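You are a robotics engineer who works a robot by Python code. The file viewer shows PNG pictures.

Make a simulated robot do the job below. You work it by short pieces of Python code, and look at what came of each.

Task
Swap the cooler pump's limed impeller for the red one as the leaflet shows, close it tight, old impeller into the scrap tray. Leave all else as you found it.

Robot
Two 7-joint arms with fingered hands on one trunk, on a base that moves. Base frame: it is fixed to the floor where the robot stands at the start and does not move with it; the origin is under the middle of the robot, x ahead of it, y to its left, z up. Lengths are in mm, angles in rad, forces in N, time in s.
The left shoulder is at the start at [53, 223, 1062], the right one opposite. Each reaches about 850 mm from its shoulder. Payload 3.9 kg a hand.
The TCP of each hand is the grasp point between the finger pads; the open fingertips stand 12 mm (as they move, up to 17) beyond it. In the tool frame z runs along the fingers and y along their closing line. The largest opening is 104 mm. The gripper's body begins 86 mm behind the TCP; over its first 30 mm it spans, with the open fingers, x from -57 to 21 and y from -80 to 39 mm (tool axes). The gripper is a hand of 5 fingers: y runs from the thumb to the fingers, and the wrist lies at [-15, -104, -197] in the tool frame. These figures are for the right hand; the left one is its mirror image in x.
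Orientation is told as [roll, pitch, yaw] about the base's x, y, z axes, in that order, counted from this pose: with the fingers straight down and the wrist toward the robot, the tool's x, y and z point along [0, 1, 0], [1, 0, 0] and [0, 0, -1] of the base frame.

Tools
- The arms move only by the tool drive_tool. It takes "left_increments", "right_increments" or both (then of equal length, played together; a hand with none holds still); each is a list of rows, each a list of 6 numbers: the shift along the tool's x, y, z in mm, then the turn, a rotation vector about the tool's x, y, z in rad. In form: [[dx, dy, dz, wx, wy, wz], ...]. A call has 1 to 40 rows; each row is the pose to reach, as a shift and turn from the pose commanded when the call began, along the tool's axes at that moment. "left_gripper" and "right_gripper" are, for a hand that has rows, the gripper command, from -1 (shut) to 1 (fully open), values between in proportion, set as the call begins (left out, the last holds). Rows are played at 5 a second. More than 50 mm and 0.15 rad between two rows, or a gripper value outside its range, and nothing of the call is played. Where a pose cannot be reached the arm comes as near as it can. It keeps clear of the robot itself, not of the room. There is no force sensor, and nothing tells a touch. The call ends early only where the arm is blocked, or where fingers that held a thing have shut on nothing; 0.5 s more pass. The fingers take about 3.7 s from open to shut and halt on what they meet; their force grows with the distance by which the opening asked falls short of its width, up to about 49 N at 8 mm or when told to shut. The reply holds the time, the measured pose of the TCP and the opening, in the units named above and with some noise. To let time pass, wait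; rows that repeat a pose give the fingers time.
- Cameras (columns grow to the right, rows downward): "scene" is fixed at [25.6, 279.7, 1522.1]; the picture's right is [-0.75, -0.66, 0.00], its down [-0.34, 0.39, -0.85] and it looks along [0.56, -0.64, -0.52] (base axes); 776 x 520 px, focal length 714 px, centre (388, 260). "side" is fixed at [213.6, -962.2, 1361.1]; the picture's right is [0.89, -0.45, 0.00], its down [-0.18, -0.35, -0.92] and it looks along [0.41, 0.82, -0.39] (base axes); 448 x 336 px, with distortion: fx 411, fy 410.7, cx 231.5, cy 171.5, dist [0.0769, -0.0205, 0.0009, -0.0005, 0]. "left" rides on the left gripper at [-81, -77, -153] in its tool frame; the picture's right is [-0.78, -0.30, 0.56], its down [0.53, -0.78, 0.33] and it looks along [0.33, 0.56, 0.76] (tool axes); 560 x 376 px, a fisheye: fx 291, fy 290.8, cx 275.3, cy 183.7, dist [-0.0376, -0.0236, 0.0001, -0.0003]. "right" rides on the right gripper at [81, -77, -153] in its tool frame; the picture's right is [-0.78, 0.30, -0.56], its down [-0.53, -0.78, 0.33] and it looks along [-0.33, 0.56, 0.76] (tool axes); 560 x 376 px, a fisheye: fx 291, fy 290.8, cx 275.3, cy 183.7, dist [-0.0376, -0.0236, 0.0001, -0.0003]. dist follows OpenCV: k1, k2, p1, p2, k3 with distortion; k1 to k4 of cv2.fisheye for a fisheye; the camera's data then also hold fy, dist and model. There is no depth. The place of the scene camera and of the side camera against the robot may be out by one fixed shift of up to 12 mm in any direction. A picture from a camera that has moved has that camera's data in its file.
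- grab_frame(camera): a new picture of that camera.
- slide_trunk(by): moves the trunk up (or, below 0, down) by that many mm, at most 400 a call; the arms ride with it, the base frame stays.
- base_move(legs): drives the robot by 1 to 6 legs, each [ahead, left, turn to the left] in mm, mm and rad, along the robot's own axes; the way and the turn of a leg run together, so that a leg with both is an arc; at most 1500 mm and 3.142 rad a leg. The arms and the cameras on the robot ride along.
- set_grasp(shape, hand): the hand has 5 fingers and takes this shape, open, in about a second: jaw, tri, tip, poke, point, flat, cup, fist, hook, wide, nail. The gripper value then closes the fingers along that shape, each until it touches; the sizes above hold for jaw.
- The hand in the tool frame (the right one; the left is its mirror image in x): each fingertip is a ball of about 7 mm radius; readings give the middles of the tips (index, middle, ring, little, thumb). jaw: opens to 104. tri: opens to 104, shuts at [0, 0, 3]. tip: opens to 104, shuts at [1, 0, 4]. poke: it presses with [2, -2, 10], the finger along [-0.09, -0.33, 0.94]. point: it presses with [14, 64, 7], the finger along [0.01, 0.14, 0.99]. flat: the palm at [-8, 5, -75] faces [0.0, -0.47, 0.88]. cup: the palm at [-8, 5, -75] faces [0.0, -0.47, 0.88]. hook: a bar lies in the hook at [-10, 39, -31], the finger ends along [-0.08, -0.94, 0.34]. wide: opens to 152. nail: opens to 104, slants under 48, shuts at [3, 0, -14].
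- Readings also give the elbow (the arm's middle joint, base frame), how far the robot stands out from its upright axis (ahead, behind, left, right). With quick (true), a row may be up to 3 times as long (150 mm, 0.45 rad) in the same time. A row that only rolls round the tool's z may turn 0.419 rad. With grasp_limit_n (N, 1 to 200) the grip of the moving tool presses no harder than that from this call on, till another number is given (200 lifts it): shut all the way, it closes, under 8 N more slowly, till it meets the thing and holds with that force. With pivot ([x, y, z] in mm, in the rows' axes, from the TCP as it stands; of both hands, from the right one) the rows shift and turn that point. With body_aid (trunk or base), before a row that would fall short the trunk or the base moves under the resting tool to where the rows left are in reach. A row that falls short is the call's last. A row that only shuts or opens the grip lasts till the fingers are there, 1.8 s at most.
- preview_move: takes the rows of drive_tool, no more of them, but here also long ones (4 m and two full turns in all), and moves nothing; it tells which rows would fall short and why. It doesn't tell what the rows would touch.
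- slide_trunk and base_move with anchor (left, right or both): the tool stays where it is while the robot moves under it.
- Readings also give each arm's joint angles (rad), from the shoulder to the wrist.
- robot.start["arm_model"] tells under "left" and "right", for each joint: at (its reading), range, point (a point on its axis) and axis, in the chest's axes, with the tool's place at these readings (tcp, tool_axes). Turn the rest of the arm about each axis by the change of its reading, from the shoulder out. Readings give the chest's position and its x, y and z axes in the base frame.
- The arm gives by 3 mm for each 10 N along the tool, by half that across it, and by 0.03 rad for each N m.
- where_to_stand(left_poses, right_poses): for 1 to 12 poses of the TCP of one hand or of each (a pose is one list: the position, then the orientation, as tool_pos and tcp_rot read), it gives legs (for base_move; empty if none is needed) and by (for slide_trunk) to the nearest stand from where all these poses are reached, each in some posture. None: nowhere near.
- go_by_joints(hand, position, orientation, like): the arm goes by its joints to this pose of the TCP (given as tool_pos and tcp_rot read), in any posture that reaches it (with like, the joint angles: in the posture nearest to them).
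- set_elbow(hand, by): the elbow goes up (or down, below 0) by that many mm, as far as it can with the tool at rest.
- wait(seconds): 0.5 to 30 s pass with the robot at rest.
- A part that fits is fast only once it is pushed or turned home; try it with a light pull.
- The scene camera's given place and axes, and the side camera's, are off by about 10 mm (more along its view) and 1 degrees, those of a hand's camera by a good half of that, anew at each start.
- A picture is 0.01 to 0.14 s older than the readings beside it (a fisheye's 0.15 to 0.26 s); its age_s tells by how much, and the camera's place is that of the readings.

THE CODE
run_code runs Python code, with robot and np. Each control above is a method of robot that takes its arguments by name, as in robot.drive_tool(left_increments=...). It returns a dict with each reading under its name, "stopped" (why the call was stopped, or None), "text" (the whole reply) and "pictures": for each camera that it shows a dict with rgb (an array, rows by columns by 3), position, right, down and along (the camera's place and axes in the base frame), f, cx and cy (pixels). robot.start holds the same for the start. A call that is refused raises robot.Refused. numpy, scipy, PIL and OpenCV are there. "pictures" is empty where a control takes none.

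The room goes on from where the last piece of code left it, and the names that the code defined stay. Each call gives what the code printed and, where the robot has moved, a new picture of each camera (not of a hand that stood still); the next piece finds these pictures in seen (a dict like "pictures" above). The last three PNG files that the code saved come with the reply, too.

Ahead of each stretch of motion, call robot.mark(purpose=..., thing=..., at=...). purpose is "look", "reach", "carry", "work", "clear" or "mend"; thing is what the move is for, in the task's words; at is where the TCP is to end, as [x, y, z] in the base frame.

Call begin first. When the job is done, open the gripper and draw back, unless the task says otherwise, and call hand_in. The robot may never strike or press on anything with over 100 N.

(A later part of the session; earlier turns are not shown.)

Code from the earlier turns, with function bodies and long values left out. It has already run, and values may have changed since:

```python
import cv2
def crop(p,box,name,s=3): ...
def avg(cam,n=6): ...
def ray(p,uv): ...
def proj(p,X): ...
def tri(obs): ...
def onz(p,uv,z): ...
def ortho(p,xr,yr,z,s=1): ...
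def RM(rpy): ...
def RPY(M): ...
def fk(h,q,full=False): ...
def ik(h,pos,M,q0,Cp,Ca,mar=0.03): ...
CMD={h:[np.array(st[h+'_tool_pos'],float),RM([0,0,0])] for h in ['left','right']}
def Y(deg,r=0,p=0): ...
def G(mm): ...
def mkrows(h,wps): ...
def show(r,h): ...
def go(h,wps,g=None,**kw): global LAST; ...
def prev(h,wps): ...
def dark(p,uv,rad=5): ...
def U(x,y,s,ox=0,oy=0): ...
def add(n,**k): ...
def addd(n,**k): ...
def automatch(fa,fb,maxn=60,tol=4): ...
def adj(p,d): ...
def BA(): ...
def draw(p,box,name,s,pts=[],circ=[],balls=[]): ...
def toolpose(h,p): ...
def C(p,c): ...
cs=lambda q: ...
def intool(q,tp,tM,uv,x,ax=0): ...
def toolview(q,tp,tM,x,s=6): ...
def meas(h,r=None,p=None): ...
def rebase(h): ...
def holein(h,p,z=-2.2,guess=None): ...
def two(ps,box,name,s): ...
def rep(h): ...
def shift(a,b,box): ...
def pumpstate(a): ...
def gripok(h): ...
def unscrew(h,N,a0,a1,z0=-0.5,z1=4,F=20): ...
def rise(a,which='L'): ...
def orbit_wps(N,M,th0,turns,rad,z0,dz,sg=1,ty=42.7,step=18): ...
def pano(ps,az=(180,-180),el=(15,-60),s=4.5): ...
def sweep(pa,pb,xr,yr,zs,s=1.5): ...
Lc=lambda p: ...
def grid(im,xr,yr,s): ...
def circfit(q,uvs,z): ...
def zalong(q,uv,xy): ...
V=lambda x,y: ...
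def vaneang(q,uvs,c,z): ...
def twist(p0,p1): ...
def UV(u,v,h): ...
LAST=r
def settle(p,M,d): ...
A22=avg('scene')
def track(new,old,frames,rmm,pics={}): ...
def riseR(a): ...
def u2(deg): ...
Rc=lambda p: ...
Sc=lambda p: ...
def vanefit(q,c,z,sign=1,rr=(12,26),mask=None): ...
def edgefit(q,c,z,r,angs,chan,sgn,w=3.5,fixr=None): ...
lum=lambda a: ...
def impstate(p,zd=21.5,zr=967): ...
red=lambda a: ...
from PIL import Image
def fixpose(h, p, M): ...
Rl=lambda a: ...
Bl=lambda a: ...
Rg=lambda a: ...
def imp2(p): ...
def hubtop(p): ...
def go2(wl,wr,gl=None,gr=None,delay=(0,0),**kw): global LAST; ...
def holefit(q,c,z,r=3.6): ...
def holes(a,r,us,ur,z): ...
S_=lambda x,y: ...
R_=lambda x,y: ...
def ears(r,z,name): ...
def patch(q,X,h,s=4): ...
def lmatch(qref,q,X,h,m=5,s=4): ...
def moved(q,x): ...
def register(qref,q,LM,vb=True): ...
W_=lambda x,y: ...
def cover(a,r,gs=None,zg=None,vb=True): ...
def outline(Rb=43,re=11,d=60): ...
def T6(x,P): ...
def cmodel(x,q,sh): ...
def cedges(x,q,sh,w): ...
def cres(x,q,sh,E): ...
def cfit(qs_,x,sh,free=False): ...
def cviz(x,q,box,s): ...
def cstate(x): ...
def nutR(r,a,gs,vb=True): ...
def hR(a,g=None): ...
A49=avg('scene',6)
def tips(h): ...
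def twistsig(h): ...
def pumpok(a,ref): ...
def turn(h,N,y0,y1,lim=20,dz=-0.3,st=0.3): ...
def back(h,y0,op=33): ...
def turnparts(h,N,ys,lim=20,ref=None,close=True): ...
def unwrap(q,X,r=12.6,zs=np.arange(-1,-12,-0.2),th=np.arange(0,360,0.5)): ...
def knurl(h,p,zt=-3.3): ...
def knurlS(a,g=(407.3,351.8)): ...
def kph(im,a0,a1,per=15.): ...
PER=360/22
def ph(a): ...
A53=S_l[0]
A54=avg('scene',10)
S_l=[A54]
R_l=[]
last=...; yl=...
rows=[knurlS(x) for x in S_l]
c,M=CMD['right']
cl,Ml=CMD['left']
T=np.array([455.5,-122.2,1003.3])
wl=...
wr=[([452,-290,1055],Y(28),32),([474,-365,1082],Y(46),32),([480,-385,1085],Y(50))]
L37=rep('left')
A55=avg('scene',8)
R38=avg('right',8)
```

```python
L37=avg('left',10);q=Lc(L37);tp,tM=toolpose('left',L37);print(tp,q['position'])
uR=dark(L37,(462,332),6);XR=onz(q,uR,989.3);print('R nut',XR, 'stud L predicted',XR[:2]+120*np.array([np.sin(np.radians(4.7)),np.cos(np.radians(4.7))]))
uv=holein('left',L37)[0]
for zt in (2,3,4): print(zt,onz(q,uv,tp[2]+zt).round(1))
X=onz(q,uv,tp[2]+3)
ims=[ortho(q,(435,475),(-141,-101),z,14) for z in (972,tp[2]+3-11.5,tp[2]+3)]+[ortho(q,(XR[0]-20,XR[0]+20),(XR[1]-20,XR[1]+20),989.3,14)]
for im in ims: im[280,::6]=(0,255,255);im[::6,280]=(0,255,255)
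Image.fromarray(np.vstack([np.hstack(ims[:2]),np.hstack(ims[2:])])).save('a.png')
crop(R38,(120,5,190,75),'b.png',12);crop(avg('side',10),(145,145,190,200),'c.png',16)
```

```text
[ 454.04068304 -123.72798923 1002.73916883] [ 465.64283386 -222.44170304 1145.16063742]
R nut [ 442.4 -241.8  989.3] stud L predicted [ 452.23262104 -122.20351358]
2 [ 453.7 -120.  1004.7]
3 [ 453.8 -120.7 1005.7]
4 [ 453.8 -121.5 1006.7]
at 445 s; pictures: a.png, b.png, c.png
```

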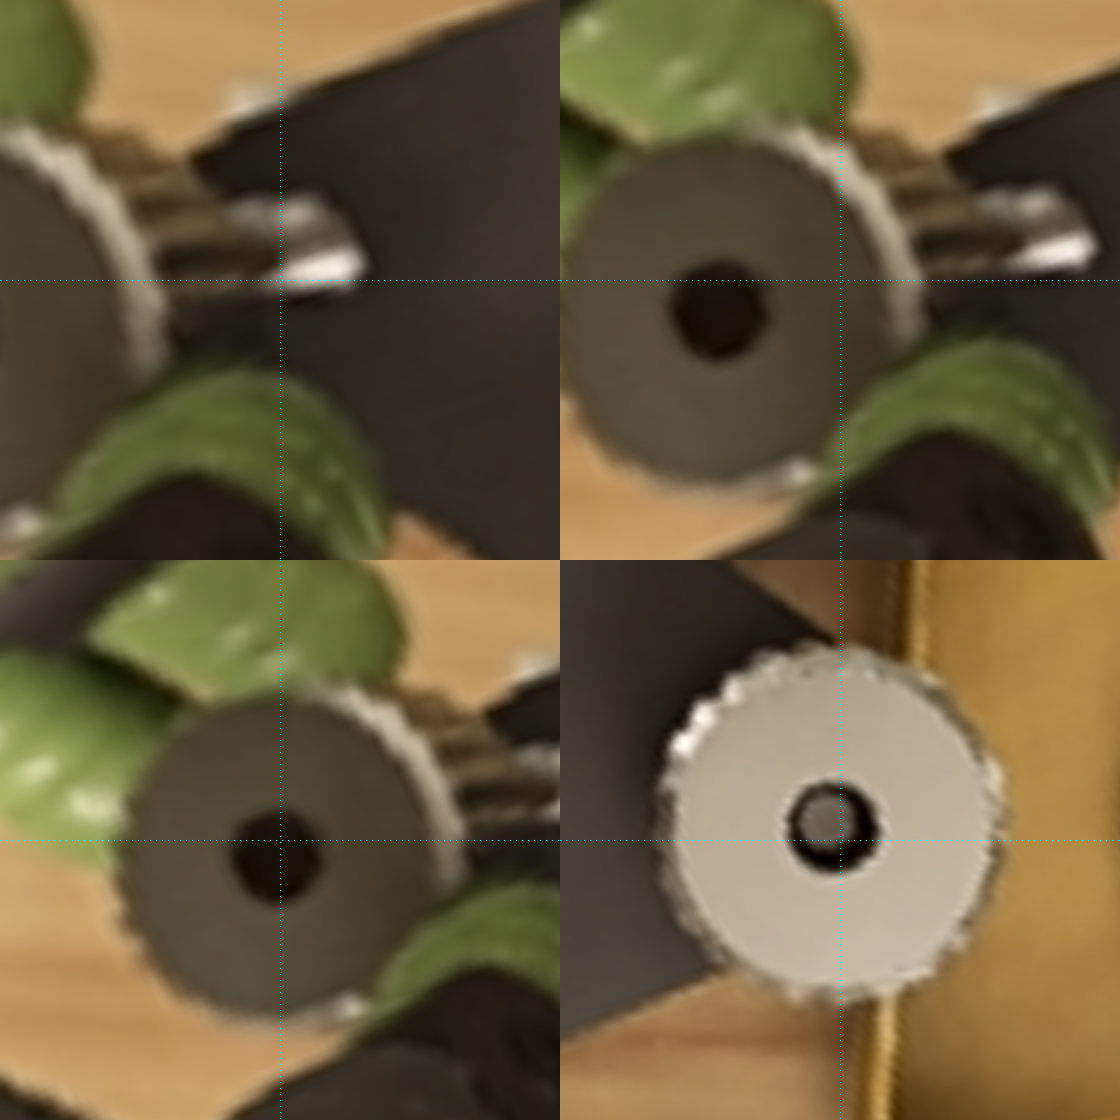

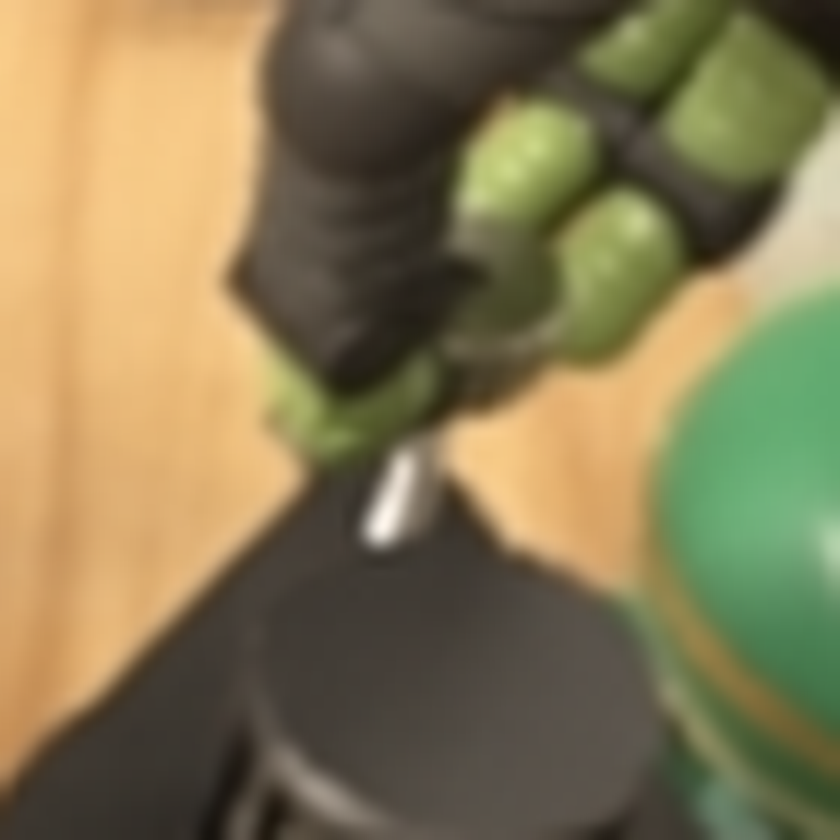

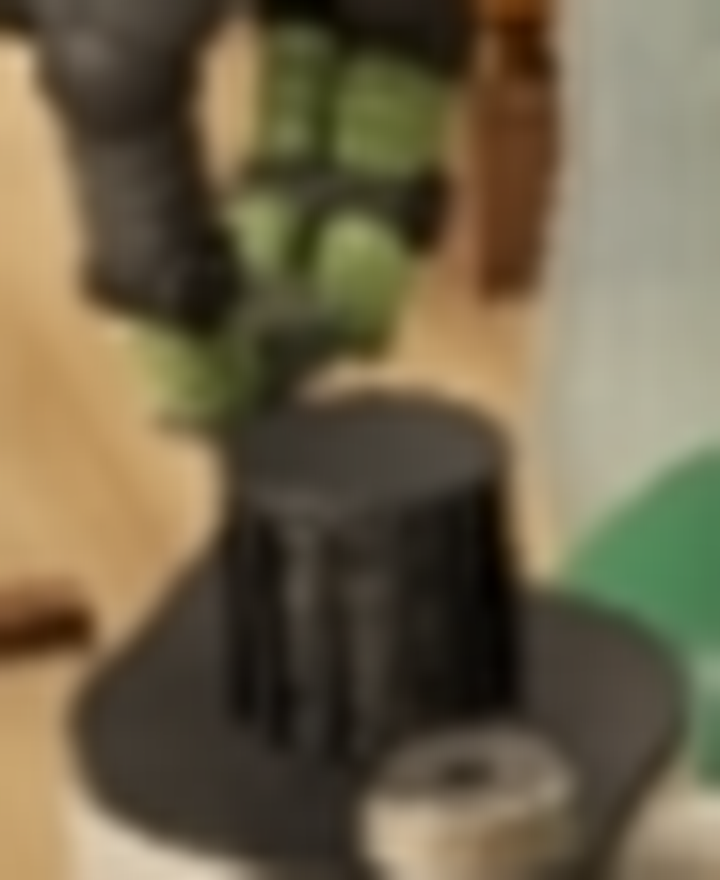

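```python
c,M=CMD['left'];d=np.array([3.9,-1.3,0])
go('left',[(c+d*0.8+[0,0,-1],M),(c+d+[0,0,-2.2],M),(c+d+[0,0,-3.0],M),(c+d+[0,0,-3.2],M)])
def rnut(q,g=(462,332)):
    X=onz(q,g,989.3);c_=edgefit(q,X,989.3,3.3,np.arange(0,360,10),lambda a:a[...,1],1,w=2.5);return c_
def lview(p,name):
    q=Lc(p);tp,tM=toolpose('left',p);uv=holein('left',p)[0];X=onz(q,uv,tp[2]+3)
    g=np.ravel(proj(q,np.array([443.3,-241.3,989.3])));XR=rnut(q,g);print('tp',tp.round(1),'nut',X.round(1),'R nut',XR,'distance',np.linalg.norm(X[:2]-XR[0]).round(1))
    ims=[ortho(q,(X[0]-20,X[0]+20),(X[1]-20,X[1]+20),z,14) for z in (971,tp[2]+3)]+[ortho(q,(XR[0][0]-20,XR[0][0]+20),(XR[0][1]-20,XR[0][1]+20),989.3,14)]
    for im in ims: im[280,::6]=(0,255,255);im[::6,280]=(0,255,255)
    Image.fromarray(np.hstack(ims)).save(name)
L38=avg('left',8);lview(L38,'a.png')
```

```text
left t 446.5 stop None pos [456.8, -122.5, 1002.7] cmd [ 459.4 -123.5 1000.1] rot [ 0.1  0.2 46.5] cmd [ 0.  0. 47.] open 19.3
tp [ 457.2 -122.5 1001. ] nut [ 457.3 -119.6 1004. ] R nut (array([ 442.76, -239.63]), 3.29, 0.04) distance 120.9
at 446 s; pictures: scene, left, side, a.png
```

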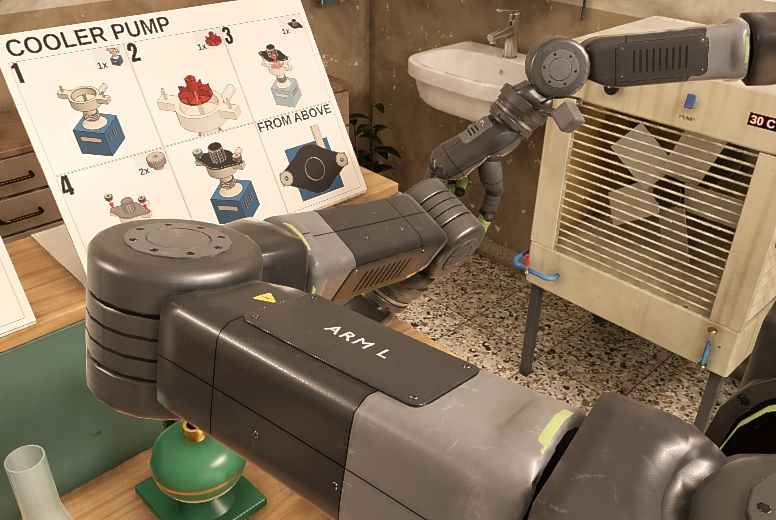

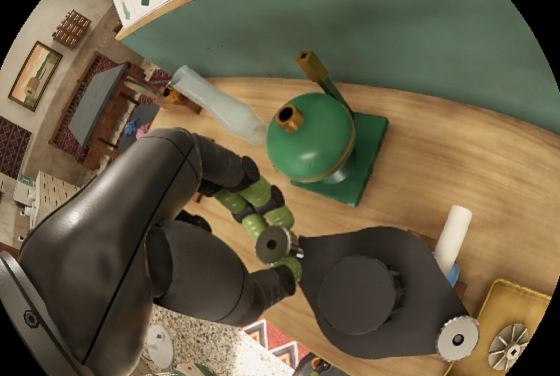

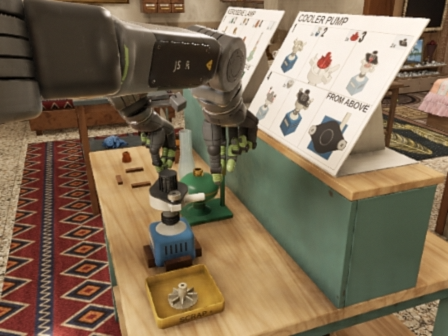

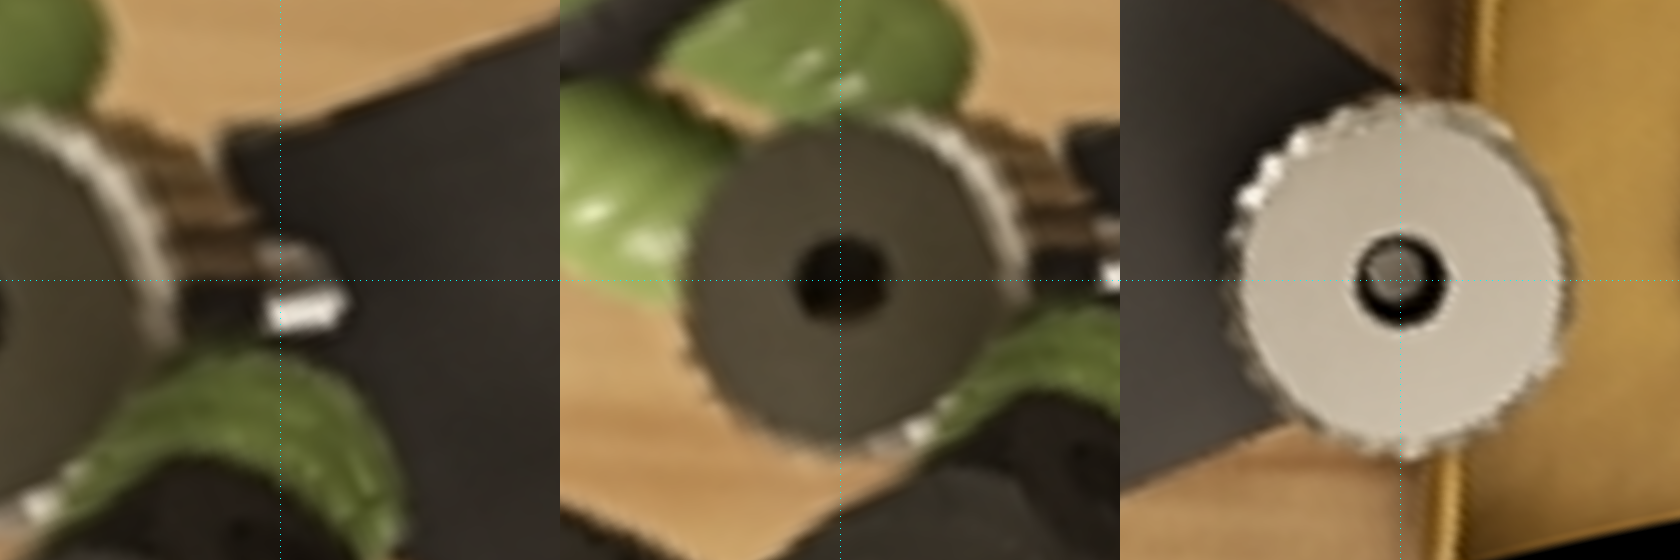

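```python
c,M=CMD['left'];d=np.array([-0.5,-0.9,0])
go('left',[(c+d+[0,0,-1.2],M),(c+d+[0,0,-2.8],M),(c+d+[0,0,-4.4],M),(c+d+[0,0,-6],M),(c+d+[0,0,-6.3],M)])
L39=rep('left');lview(L39,'a.png');two([L38,L39],(235,200,325,290),'b.png',8)
```

```text
left t 447.6 stop None pos [457.1, -122.2, 994.7] cmd [ 458.9 -124.4  993.8] rot [-0.1  0.2 46.5] cmd [ 0.  0. 47.] open 19.3
   tips [[-7.8, 15.3, 4.6], [8.7, 17.3, 4.3], [0.0, -14.9, 1.6]] [ 457.4 -122.8  994.6] (array([271. , 244.7]), array([ 2.4,  2.2, -2.2]))
tp [ 457.6 -123.3  994.5] nut [ 457.4 -120.6  997.5] R nut (array([ 443.9 , -240.41]), 3.27, 0.01) distance 120.6
at 448 s; pictures: scene, left, side, a.png, b.png
```

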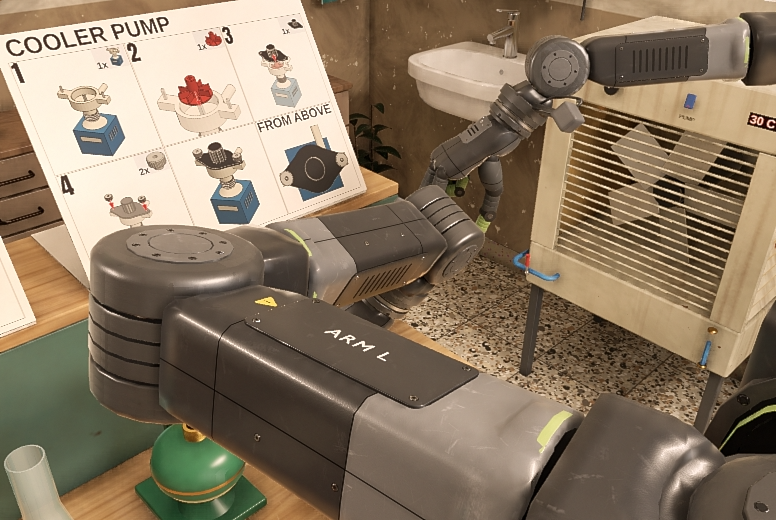

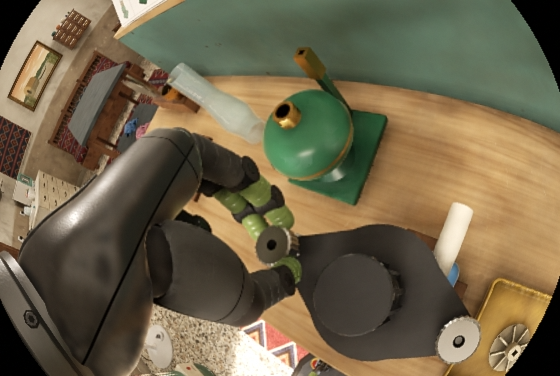

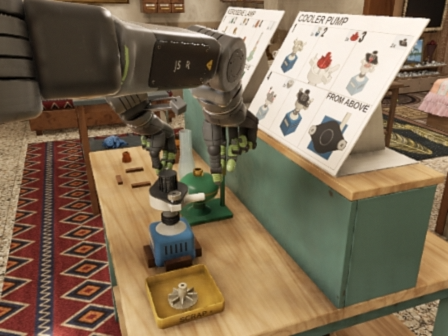

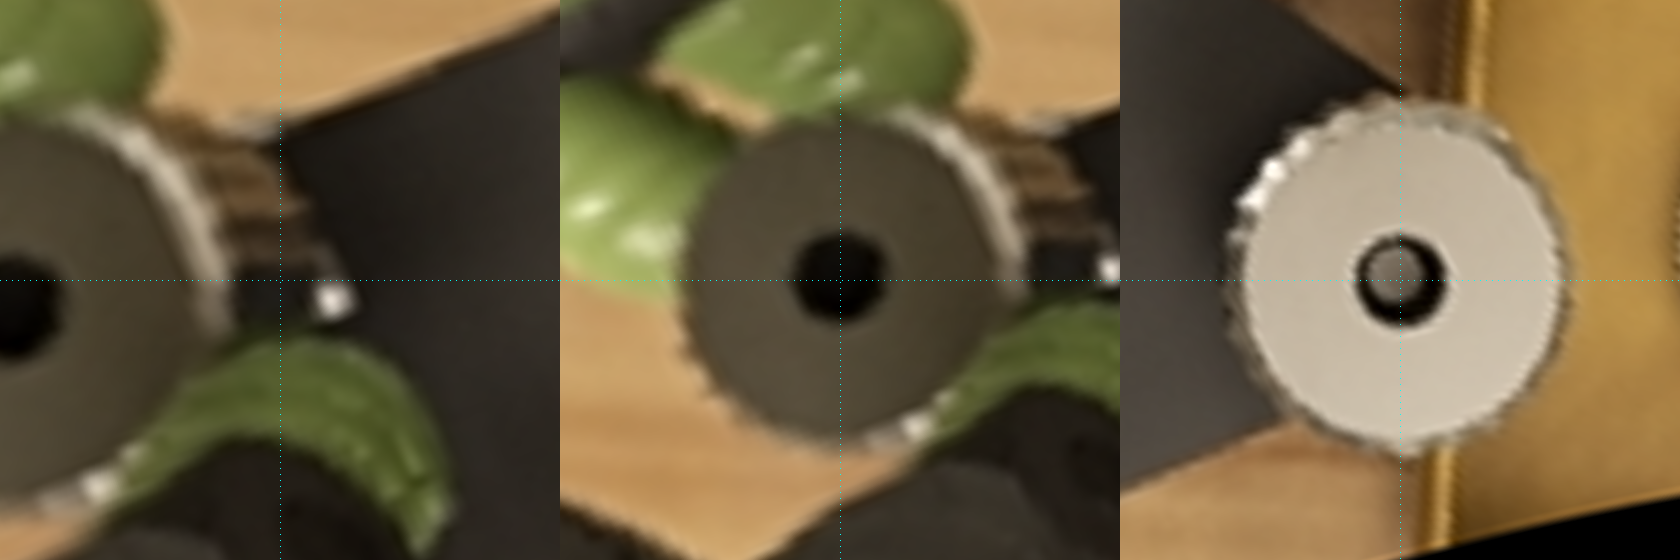

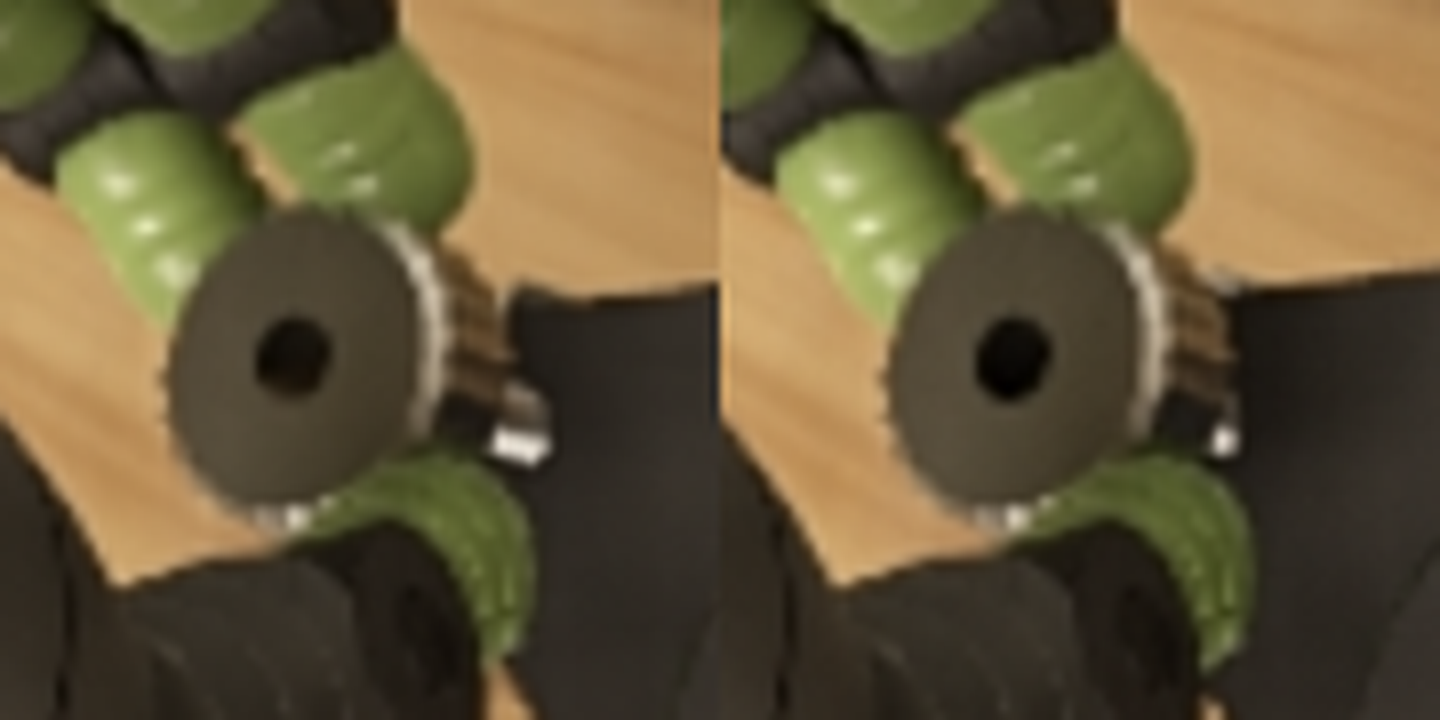

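```python
c,M=CMD['left'];off=np.array([1.9,1.7,0]);NLc=c+M@off
go('left',[(c+[0,-0.2,-2],M),(c+[0,-0.2,-4],M),(c+[0,-0.2,-5.2],M)])
L40=rep('left')
assert LAST['left_tool_pos'][2]<993.2
robot.mark(purpose='work',thing='left knurled nut: screw down',at=[457,-121,987])
NLc[1]-=0.2;NLc[2]=988.2
go('left',[(NLc-Y(y)@off+[0,0,-0.5*(47-y)/99],Y(y),35,0.149) for y in np.linspace(47,-52,13)[1:]])
L41=rep('left');A56=avg('scene',6)
two([L39,L40,L41],(235,200,325,290),'b.png',6);crop(A56,(295,350,440,450),'a.png',8)
```

```text
left t 451.3 stop None pos [457.3, -123.9, 989.4] cmd [ 458.9 -124.6  988.6] rot [-0.1  0.2 46.5] cmd [ 0.  0. 47.] open 19.2
   tips [[-7.8, 15.3, 4.6], [8.7, 17.3, 4.3], [0.0, -14.9, 1.6]] [ 457.5 -123.9  989.5] (array([270.5, 244.8]), array([ 2.8,  2.3, -2.2]))
left t 454.1 stop None pos [454.1, -121.2, 989.1] cmd [ 456.1 -121.9  987.7] rot [ -0.2  -0.4 -52.3] cmd [  0.   0. -52.] open 19.6
   tips [[-7.7, 15.4, 2.8], [9.6, 16.1, 4.9], [-0.1, -15.6, 2.0]] [ 454.2 -121.4  989.5] (array([271.5, 245.9]), array([ 2.4,  1.4, -2.2]))
at 454 s; pictures: scene, left, side, b.png, a.png
```

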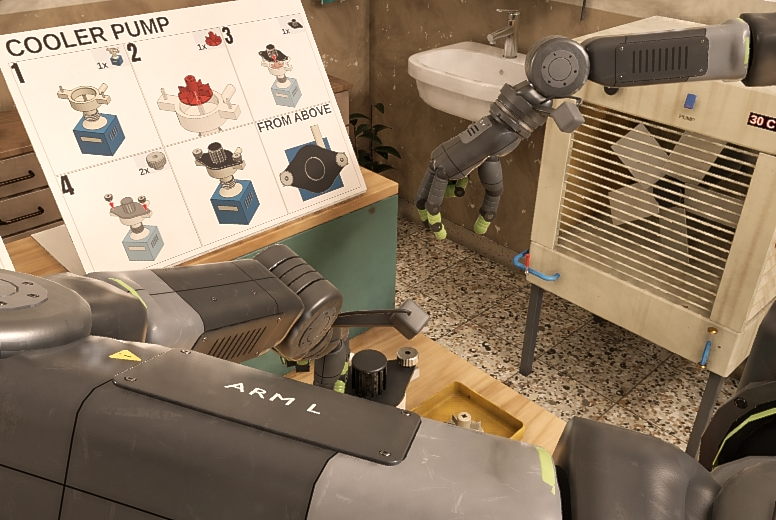

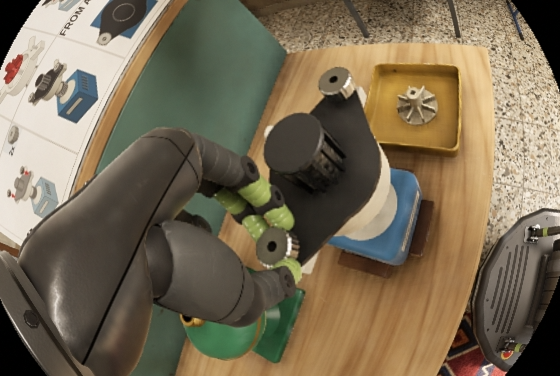

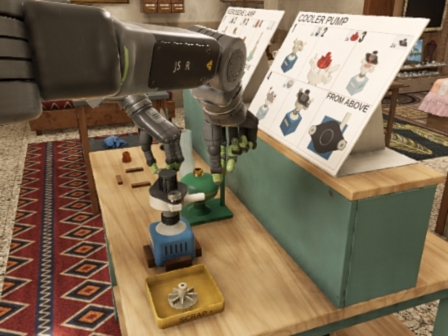

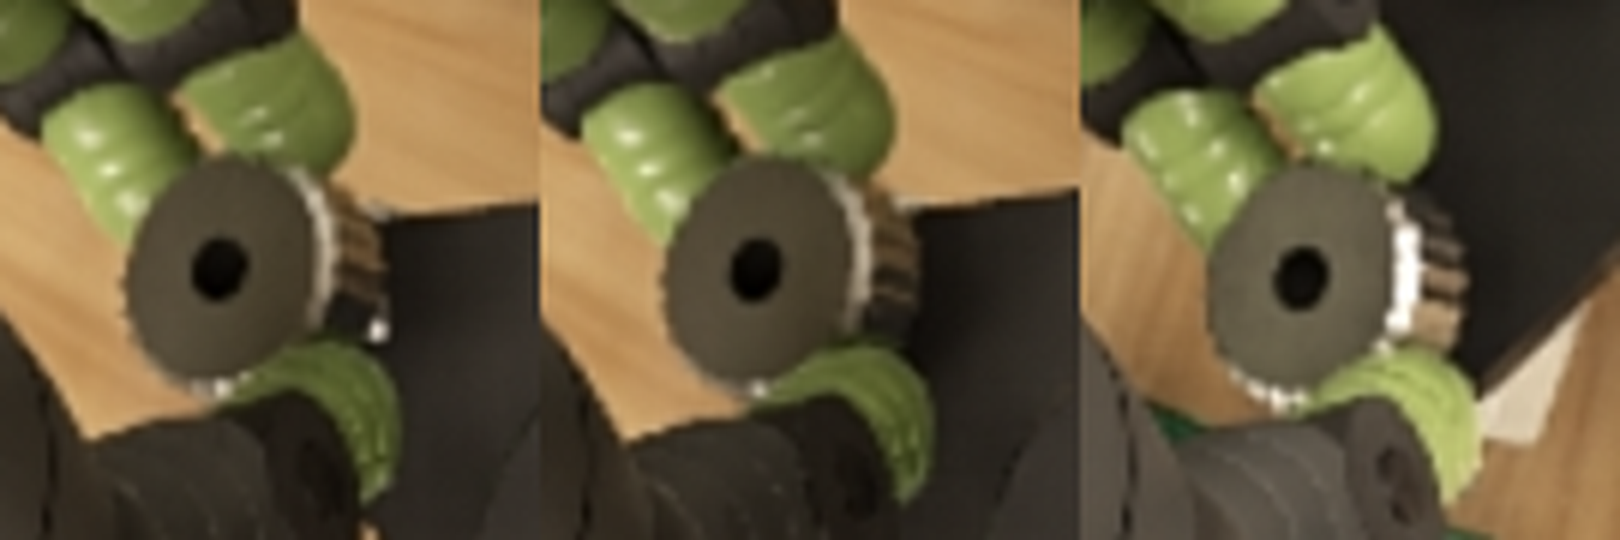

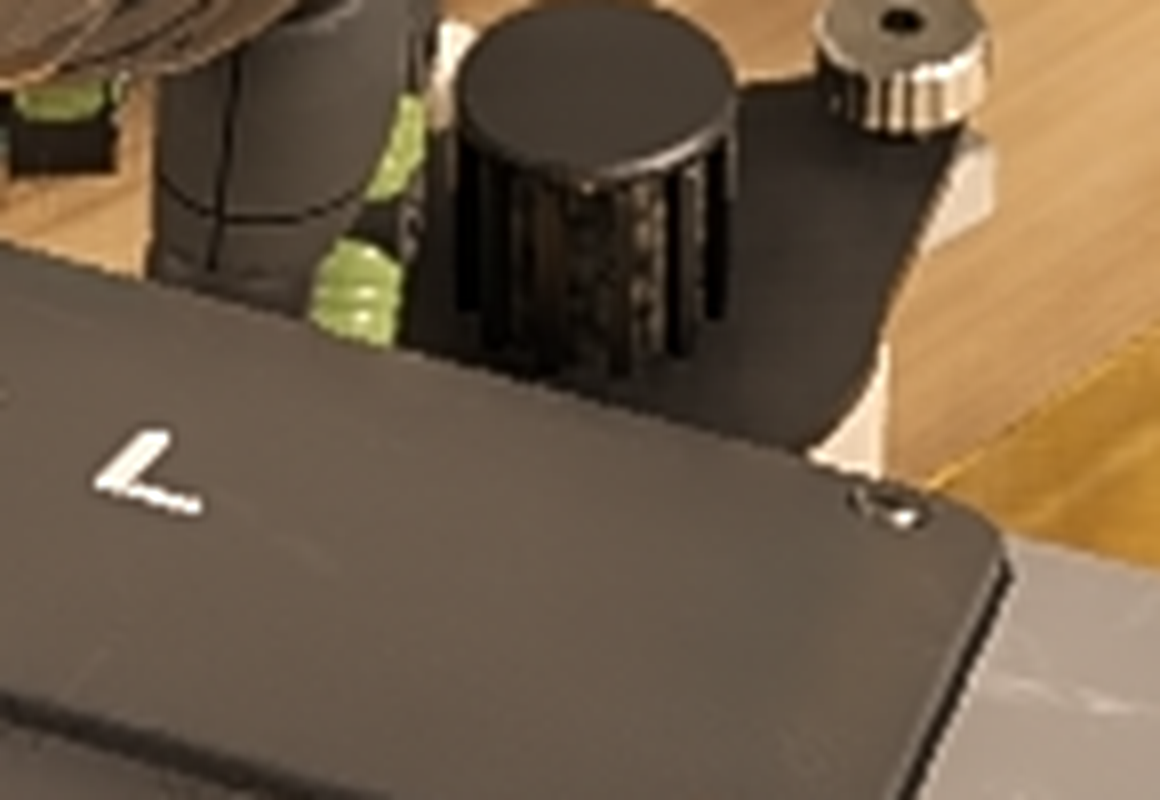

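```python
def hL(p):
    q=Lc(p);g=np.ravel(proj(q,np.array([443.3,-240.6,989.3])))
    X=onz(q,g,989.3);o=ortho(q,(X[0]-16,X[0]+16),(X[1]-16,X[1]+16),989.3,4).astype(np.float32)
    c_=cv2.matchTemplate(o,TPLR,cv2.TM_CCOEFF_NORMED);_,v,_,l=cv2.minMaxLoc(c_);X=X+[8-l[1]/4,8-l[0]/4,0]
    XR=edgefit(q,X,989.3,3.3,np.arange(0,360,10),lambda a:a[...,1],1,w=1.2)[0]
    uv=holein('left',p)[0];zs=np.arange(980,1002,.05);d=np.array([np.linalg.norm(onz(q,uv,z)[:2]-XR) for z in zs])
    z=np.polyval(np.polyfit(d,zs,1),120.0);XL=onz(q,uv,z);tp,tM=toolpose('left',p)
    print('   nutL above right nut',round(z-989.3,2),'at',XL[:2],'R',XR,round(v,2),'nut-tcp',(XL-tp).round(1));return z-989.3,XL-tp
q=Lc(L39);TPLR=ortho(q,(443.9-8,443.9+8),(-240.41-8,-240.41+8),989.3,4).astype(np.float32)
hL(L39);hL(L40)
def pumpR(a):
    k=shift(A56,a,(396,345,420,368))
    if k[2]>0.8 and np.hypot(k[0],k[1])>3: raise RuntimeError('pump moved %s'%(k,))
    return k
c,M=CMD['left'];NLc[2]=988.6;print(NLc)
go('left',[(c,M)]*3+[(NLc,Y(-45)),(NLc,Y(44),35,0.4),(NLc,Y(47))],g=G(34))
p2=rep('left');hL(p2);HL=[]
def backL(N):
    c,M=CMD['left'];go('left',[(c,M)]*3+[(c,Y(42),35,0.415),(N,Y(47))],g=G(33));return rep('left')
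for i in range(3):
    p1=turn('left',NLc,47,-52);k=pumpR(avg('scene',3));print('   pump',k)
    NLc[2]-=0.27
    p2=backL(NLc);hL(p2);HL.append((p1,p2))
two([HL[-2][0],HL[-2][1],HL[-1][0],HL[-1][1]],(235,195,325,295),'b.png',5)
```

```text
nutL above right nut 9.02 at [ 457.5 -121.2] R [ 443.9  -240.42] 0.99 nut-tcp [-0.1  2.1  3.8]
   nutL above right nut 3.8 at [ 457.3 -121.1] R [ 443.73 -240.34] 0.99 nut-tcp [-0.3  2.7  3.5]
[ 458.66982518 -122.06090182  988.6       ]
left t 457.4 stop None pos [455.7, -120.7, 989.4] cmd [ 458.7 -122.1  988.6] rot [-0.3  0.5 46.8] cmd [ 0.  0. 47.] open 34.1
   tips [[-8.6, 24.0, 4.1], [9.3, 23.9, 3.6], [-0.1, -23.8, 2.9]] [ 456.5 -121.   990. ] (array([274.9, 246. ]), array([ 0.2,  0.1, -2.2]))
   nutL above right nut 3.09 at [ 457.3 -120.7] R [ 443.87 -239.95] 0.99 nut-tcp [-0.1  0.7  1.7]
left t 460.9 stop None pos [454.3, -122.2, 989.8] cmd [ 458.7 -122.1  988.3] rot [ -0.1  -0.1 -52.3] cmd [  0.   0. -52.] open 16.9
   tips [[-9.2, 13.3, 5.2], [8.8, 16.2, 3.5], [-1.3, -16.2, 2.8]] [ 455.  -122.8  989.8] (array([273.4, 247. ]), array([ 1.4,  0.1, -2.2]))
   twist -1.1
   pump (0.0, 0.0, 0.98)
left t 463.9 stop None pos [455.3, -122.2, 990.7] cmd [ 458.7 -122.1  988.3] rot [-0.1 -0.1 47. ] cmd [ 0.  0. 47.] open 32.3
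   tips [[-8.3, 22.9, 4.0], [9.3, 24.8, 4.2], [-0.2, -24.0, 3.7]] [ 455.8 -121.5  990.8] (array([274.1, 247. ]), array([ 1. , -0.1, -2.2]))
   nutL above right nut 3.2 at [ 455.4 -119.9] R [ 442.64 -239.17] 0.99 nut-tcp [-0.9  0.9  1.7]
left t 467.6 stop None pos [456.3, -120.1, 989.7] cmd [ 458.7 -122.1  988. ] rot [ -0.1  -0.3 -51.9] cmd [  0.   0. -52.] open 18.5
   tips [[-9.3, 14.3, 4.1], [9.2, 14.2, 3.8], [-1.1, -15.7, 1.3]] [ 457.5 -121.   989.6] (array([275.1, 245.2]), array([-0.1,  0.6, -2.2]))
   twist -1.0
   pump (0.0, 0.0, 0.98)
left t 470.6 stop None pos [455.5, -120.2, 991.3] cmd [ 458.7 -122.1  988.1] rot [-0.4  0.2 46.9] cmd [ 0.  0. 47.] open 32.1
   tips [[-8.6, 22.6, 4.3], [9.2, 23.2, 3.3], [-0.3, -23.7, 3.4]] [ 456.6 -121.   990.6] (array([275.5, 246.8]), array([ 0. , -0.5, -2.2]))
   nutL above right nut 1.66 at [ 457.3 -121.3] R [ 444.86 -240.61] 0.99 nut-tcp [-0.5  0.5  1.1]
left t 473.8 stop None pos [456.1, -120.9, 988.8] cmd [ 458.7 -122.1  987.8] rot [ -0.1  -0.1 -52.1] cmd [  0.   0. -52.] open 16.8
   tips [[-9.1, 13.9, 4.3], [9.4, 14.6, 2.9], [0.1, -16.5, 2.9]] [ 456.6 -121.6  988.6] (array([274.7, 245.6]), array([ 0.3,  0.5, -2.2]))
   twist -0.1
   pump (0.0, 0.0, 0.98)
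left t 476.9 stop None pos [457.1, -121.5, 989.8] cmd [ 458.7 -122.1  987.8] rot [ 0.   0.4 47.2] cmd [ 0.  0. 47.] open 34.0
   tips [[-7.5, 23.1, 3.4], [8.3, 22.4, 4.5], [-0.7, -25.1, 2.4]] [ 457.7 -120.9  989.8] (array([276. , 246.3]), array([-0.4, -0.4, -2.2]))
   nutL above right nut 1.75 at [ 458.3 -120. ] R [ 444.6  -239.23] 0.99 nut-tcp [-0.1  0.2  1.1]
at 477 s; pictures: scene, left, side, b.png
```

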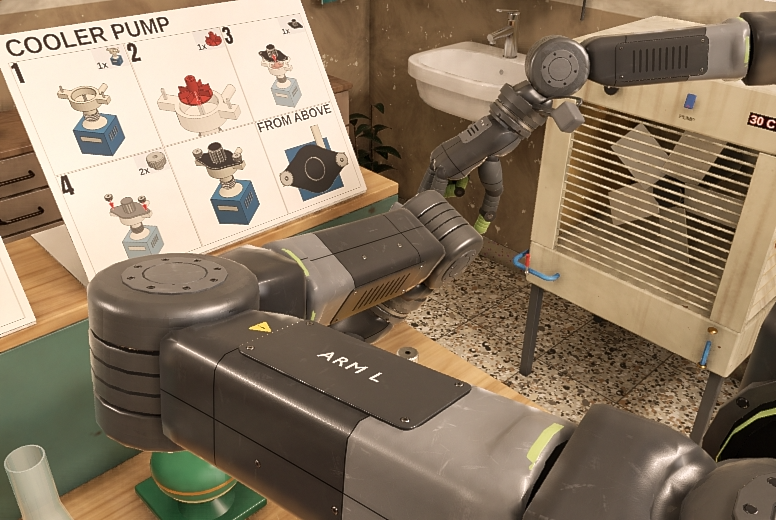

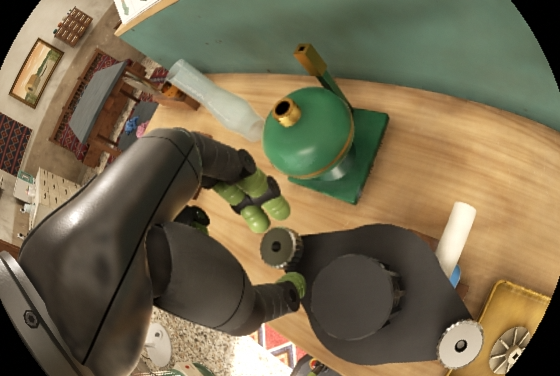

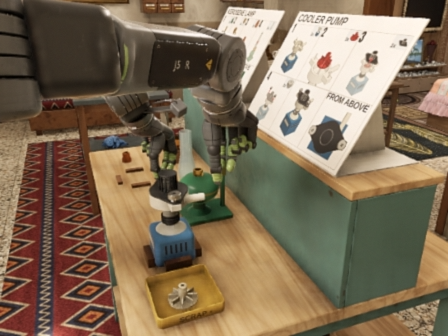

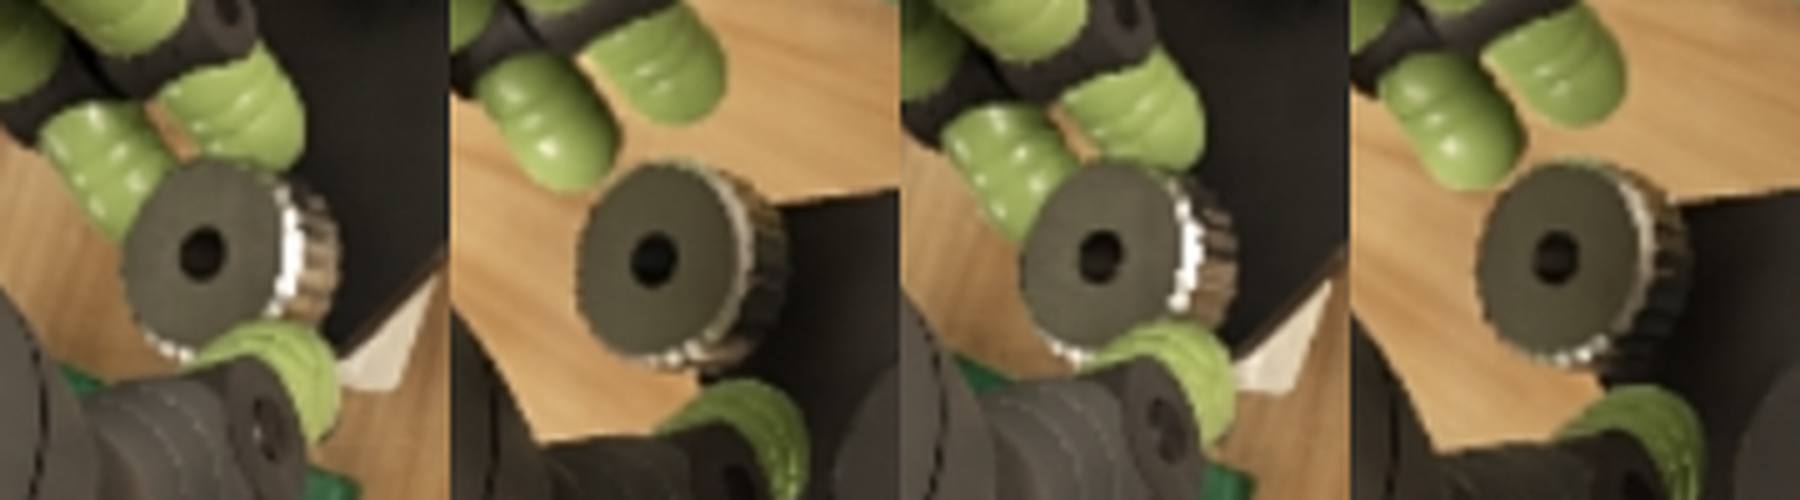

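```python
def hL2(p):
    q=Lc(p);g=np.ravel(proj(q,np.array([443.3,-240.6,989.3])))
    X=onz(q,g,989.3);o=ortho(q,(X[0]-16,X[0]+16),(X[1]-16,X[1]+16),989.3,4).astype(np.float32)
    c_=cv2.matchTemplate(o,TPLR,cv2.TM_CCOEFF_NORMED);_,v,_,l=cv2.minMaxLoc(c_);X=X+[8-l[1]/4,8-l[0]/4,0]
    XR=edgefit(q,X,989.3,3.3,np.arange(0,360,10),lambda a:a[...,1],1,w=1.2)[0]
    cc=edgefit(q,XR+[7,59.6],971,42,np.r_[-30:20:1.5,150:200:1.5],lambda a:a[...,0],1,w=3)
    dz=(q['position'][2]-971)*(1-42/cc[1]);zR=989.3+dz
    XR=onz(q,np.ravel(proj(q,np.r_[XR,989.3])),zR)[:2]
    uv=holein('left',p)[0];zs=np.arange(980,1002,.5);d=np.array([np.linalg.norm(onz(q,uv,z)[:2]-XR) for z in zs])
    z=np.polyval(np.polyfit(d,zs,1),120.0);XL=onz(q,uv,z);tp,tM=toolpose('left',p)
    print('   nutL height',round(z-zR,2),'cover',cc,'nut-tcp',(XL-tp).round(1));return z-zR,XL-tp
for x in (L39,L40)+tuple(h[1] for h in HL):hL2(x)
NLc[2]-=1.0
for i in range(6):
    p1=turn('left',NLc,47,-52);k=pumpR(avg('scene',3));print('   pump',k)
    if abs(twistsig('left'))>3: print('stiff');break
    NLc[2]-=0.27
    p2=backL(NLc);hL2(p2);HL.append((p1,p2))
two([HL[-2][0],HL[-2][1],HL[-1][0],HL[-1][1]],(235,195,325,295),'b.png',5)
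```

```text
nutL height 10.53 cover (array([ 450.56, -181.43]), 41.69, 0.09) nut-tcp [-0.1  1.9  4.1]
   nutL height 5.81 cover (array([ 450.38, -181.47]), 41.59, 0.07) nut-tcp [-0.3  2.4  3.9]
   nutL height 2.23 cover (array([ 448.67, -179.4 ]), 42.22, 0.14) nut-tcp [-0.9  1.   1.6]
   nutL height 1.77 cover (array([ 450.94, -181.09]), 41.97, 0.09) nut-tcp [-0.5  0.5  1.1]
   nutL height 1.29 cover (array([ 451.05, -179.65]), 42.11, 0.09) nut-tcp [-0.1  0.2  1.1]
left t 479.4 stop None pos [455.6, -120.7, 988.3] cmd [ 458.7 -122.1  986.5] rot [  0.   -0.3 -52.3] cmd [  0.   0. -52.] open 16.2
   tips [[-9.2, 15.3, 4.3], [10.0, 14.5, 2.8], [-1.7, -15.8, 3.4]] [ 456.5 -121.5  987.7] (array([273.3, 245.5]), array([ 1.1,  1. , -2.2]))
   twist -2.1
   pump (0.0, 0.0, 0.98)
left t 482.4 stop None pos [457.7, -121.2, 988.6] cmd [ 458.7 -122.1  986.5] rot [-0.1  0.5 46.6] cmd [ 0.  0. 47.] open 33.7
   tips [[-7.7, 24.0, 3.1], [9.3, 22.9, 3.9], [-0.4, -24.8, 3.3]] [ 458.5 -121.   988.2] (array([273.5, 247.3]), array([ 1.4, -0.1, -2.2]))
   nutL height 1.22 cover (array([ 451.17, -179.83]), 41.87, 0.09) nut-tcp [-1.1  0.8  2.3]
left t 485.7 stop None pos [454.9, -121.5, 987.0] cmd [ 458.7 -122.1  986.2] rot [ -0.1  -0.1 -52. ] cmd [  0.   0. -52.] open 18.3
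   tips [[-8.2, 14.8, 2.8], [10.0, 14.3, 2.9], [-1.9, -16.5, 3.3]] [ 455.3 -121.5  987. ] (array([273.3, 245.6]), array([ 1.2,  0.9, -2.2]))
   twist -2.8
   pump (0.0, 0.0, 0.98)
left t 489.1 stop None pos [456.2, -120.9, 988.4] cmd [ 458.7 -122.1  986.3] rot [-0.2 -0.1 47. ] cmd [ 0.  0. 47.] open 34.3
   tips [[-9.1, 22.5, 3.4], [9.5, 23.5, 4.0], [-0.5, -24.3, 3.4]] [ 457.7 -121.3  988. ] (array([274.2, 246.6]), array([ 0.8,  0.1, -2.2]))
   nutL height 1.39 cover (array([ 451.59, -180.87]), 41.86, 0.08) nut-tcp [-0.5  0.4  2.6]
left t 492.4 stop None pos [456.4, -121.1, 987.8] cmd [ 458.7 -122.1  986. ] rot [ -0.1  -0.4 -52.1] cmd [  0.   0. -52.] open 18.1
   tips [[-9.1, 15.2, 4.1], [9.6, 15.8, 4.0], [-0.4, -17.2, 1.7]] [ 457.1 -121.4  987.3] (array([273.5, 245.3]), array([ 1. ,  1. , -2.2]))
   twist -0.7
   pump (0.0, 0.0, 0.98)
left t 495.4 stop None pos [455.1, -122.3, 987.8] cmd [ 458.7 -122.1  986. ] rot [-0.2  0.3 46.6] cmd [ 0.  0. 47.] open 33.9
   tips [[-8.2, 24.7, 4.0], [8.9, 24.0, 4.7], [0.7, -24.8, 2.7]] [ 455.5 -121.5  987.2] (array([273.7, 245. ]), array([ 0.8,  1.1, -2.2]))
   nutL height 0.77 cover (array([ 449.25, -179.87]), 41.9, 0.1) nut-tcp [0.3 0.6 3.2]
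left t 498.8 stop None pos [456.0, -120.3, 985.0] cmd [ 458.7 -122.1  985.7] rot [  0.   -0.2 -52. ] cmd [  0.   0. -52.] open 17.2
   tips [[-9.5, 14.8, 3.6], [8.7, 14.0, 3.1], [-0.6, -16.7, 3.0]] [ 456.6 -120.8  985.5] (array([273.6, 245.5]), array([ 1. ,  0.9, -2.2]))
   twist -0.2
   pump (0.2, -0.2, 0.97)
left t 501.8 stop None pos [456.0, -120.8, 987.5] cmd [ 458.7 -122.1  985.7] rot [-0.1  0.6 47. ] cmd [ 0.  0. 47.] open 32.1
   tips [[-9.2, 22.4, 4.1], [9.2, 24.8, 3.8], [0.3, -25.3, 3.5]] [ 456.8 -120.7  987.4] (array([274.3, 246.9]), array([ 0.8, -0.1, -2.2]))
   nutL height 0.38 cover (array([ 450.43, -180.13]), 42.11, 0.09) nut-tcp [-0.7  0.1  2.8]
left t 505.0 stop None pos [454.5, -121.9, 986.7] cmd [ 458.7 -122.1  985.4] rot [ -0.2  -0.1 -52.2] cmd [  0.   0. -52.] open 16.6
   tips [[-8.2, 14.1, 4.4], [8.3, 15.7, 4.1], [-0.3, -17.3, 3.5]] [ 455.6 -122.5  986.2] (array([272.1, 245.9]), array([ 2. ,  1.2, -2.2]))
   twist -0.4
   pump (0.2, 0.0, 0.98)
left t 508.1 stop None pos [455.1, -121.9, 988.0] cmd [ 458.7 -122.1  985.4] rot [-0.1  0.2 46.9] cmd [ 0.  0. 47.] open 32.8
   tips [[-9.1, 23.9, 4.4], [8.8, 24.1, 4.2], [0.9, -24.4, 2.7]] [ 456.8 -121.4  987.5] (array([275. , 245.2]), array([ 0. ,  0.6, -2.2]))
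   nutL height 0.46 cover (array([ 451.68, -180.54]), 42.01, 0.08) nut-tcp [0.5 0.1 2.7]
left t 511.3 stop None pos [455.1, -121.1, 986.9] cmd [ 458.7 -122.1  985.1] rot [  0.1  -0.1 -52.3] cmd [  0.   0. -52.] open 16.9
   tips [[-9.2, 13.7, 3.5], [9.7, 15.7, 4.2], [-0.1, -16.1, 2.4]] [ 455.4 -121.3  986.6] (array([272.5, 244.8]), array([ 1.5,  1.6, -2.2]))
   twist -0.3
   pump (0.2, 0.0, 0.97)
left t 514.3 stop None pos [456.3, -122.3, 986.6] cmd [ 458.7 -122.1  985.2] rot [-0.1  0.  46.8] cmd [ 0.  0. 47.] open 32.7
   tips [[-9.1, 22.2, 4.3], [9.0, 22.4, 4.6], [-0.1, -25.5, 2.8]] [ 457.1 -122.   986. ] (array([273.8, 246.8]), array([ 1.1,  0.1, -2.2]))
   nutL height 0.11 cover (array([ 450.53, -181.13]), 41.56, 0.08) nut-tcp [-0.7  0.8  2.3]
at 514 s; pictures: scene, left, side, b.png
```

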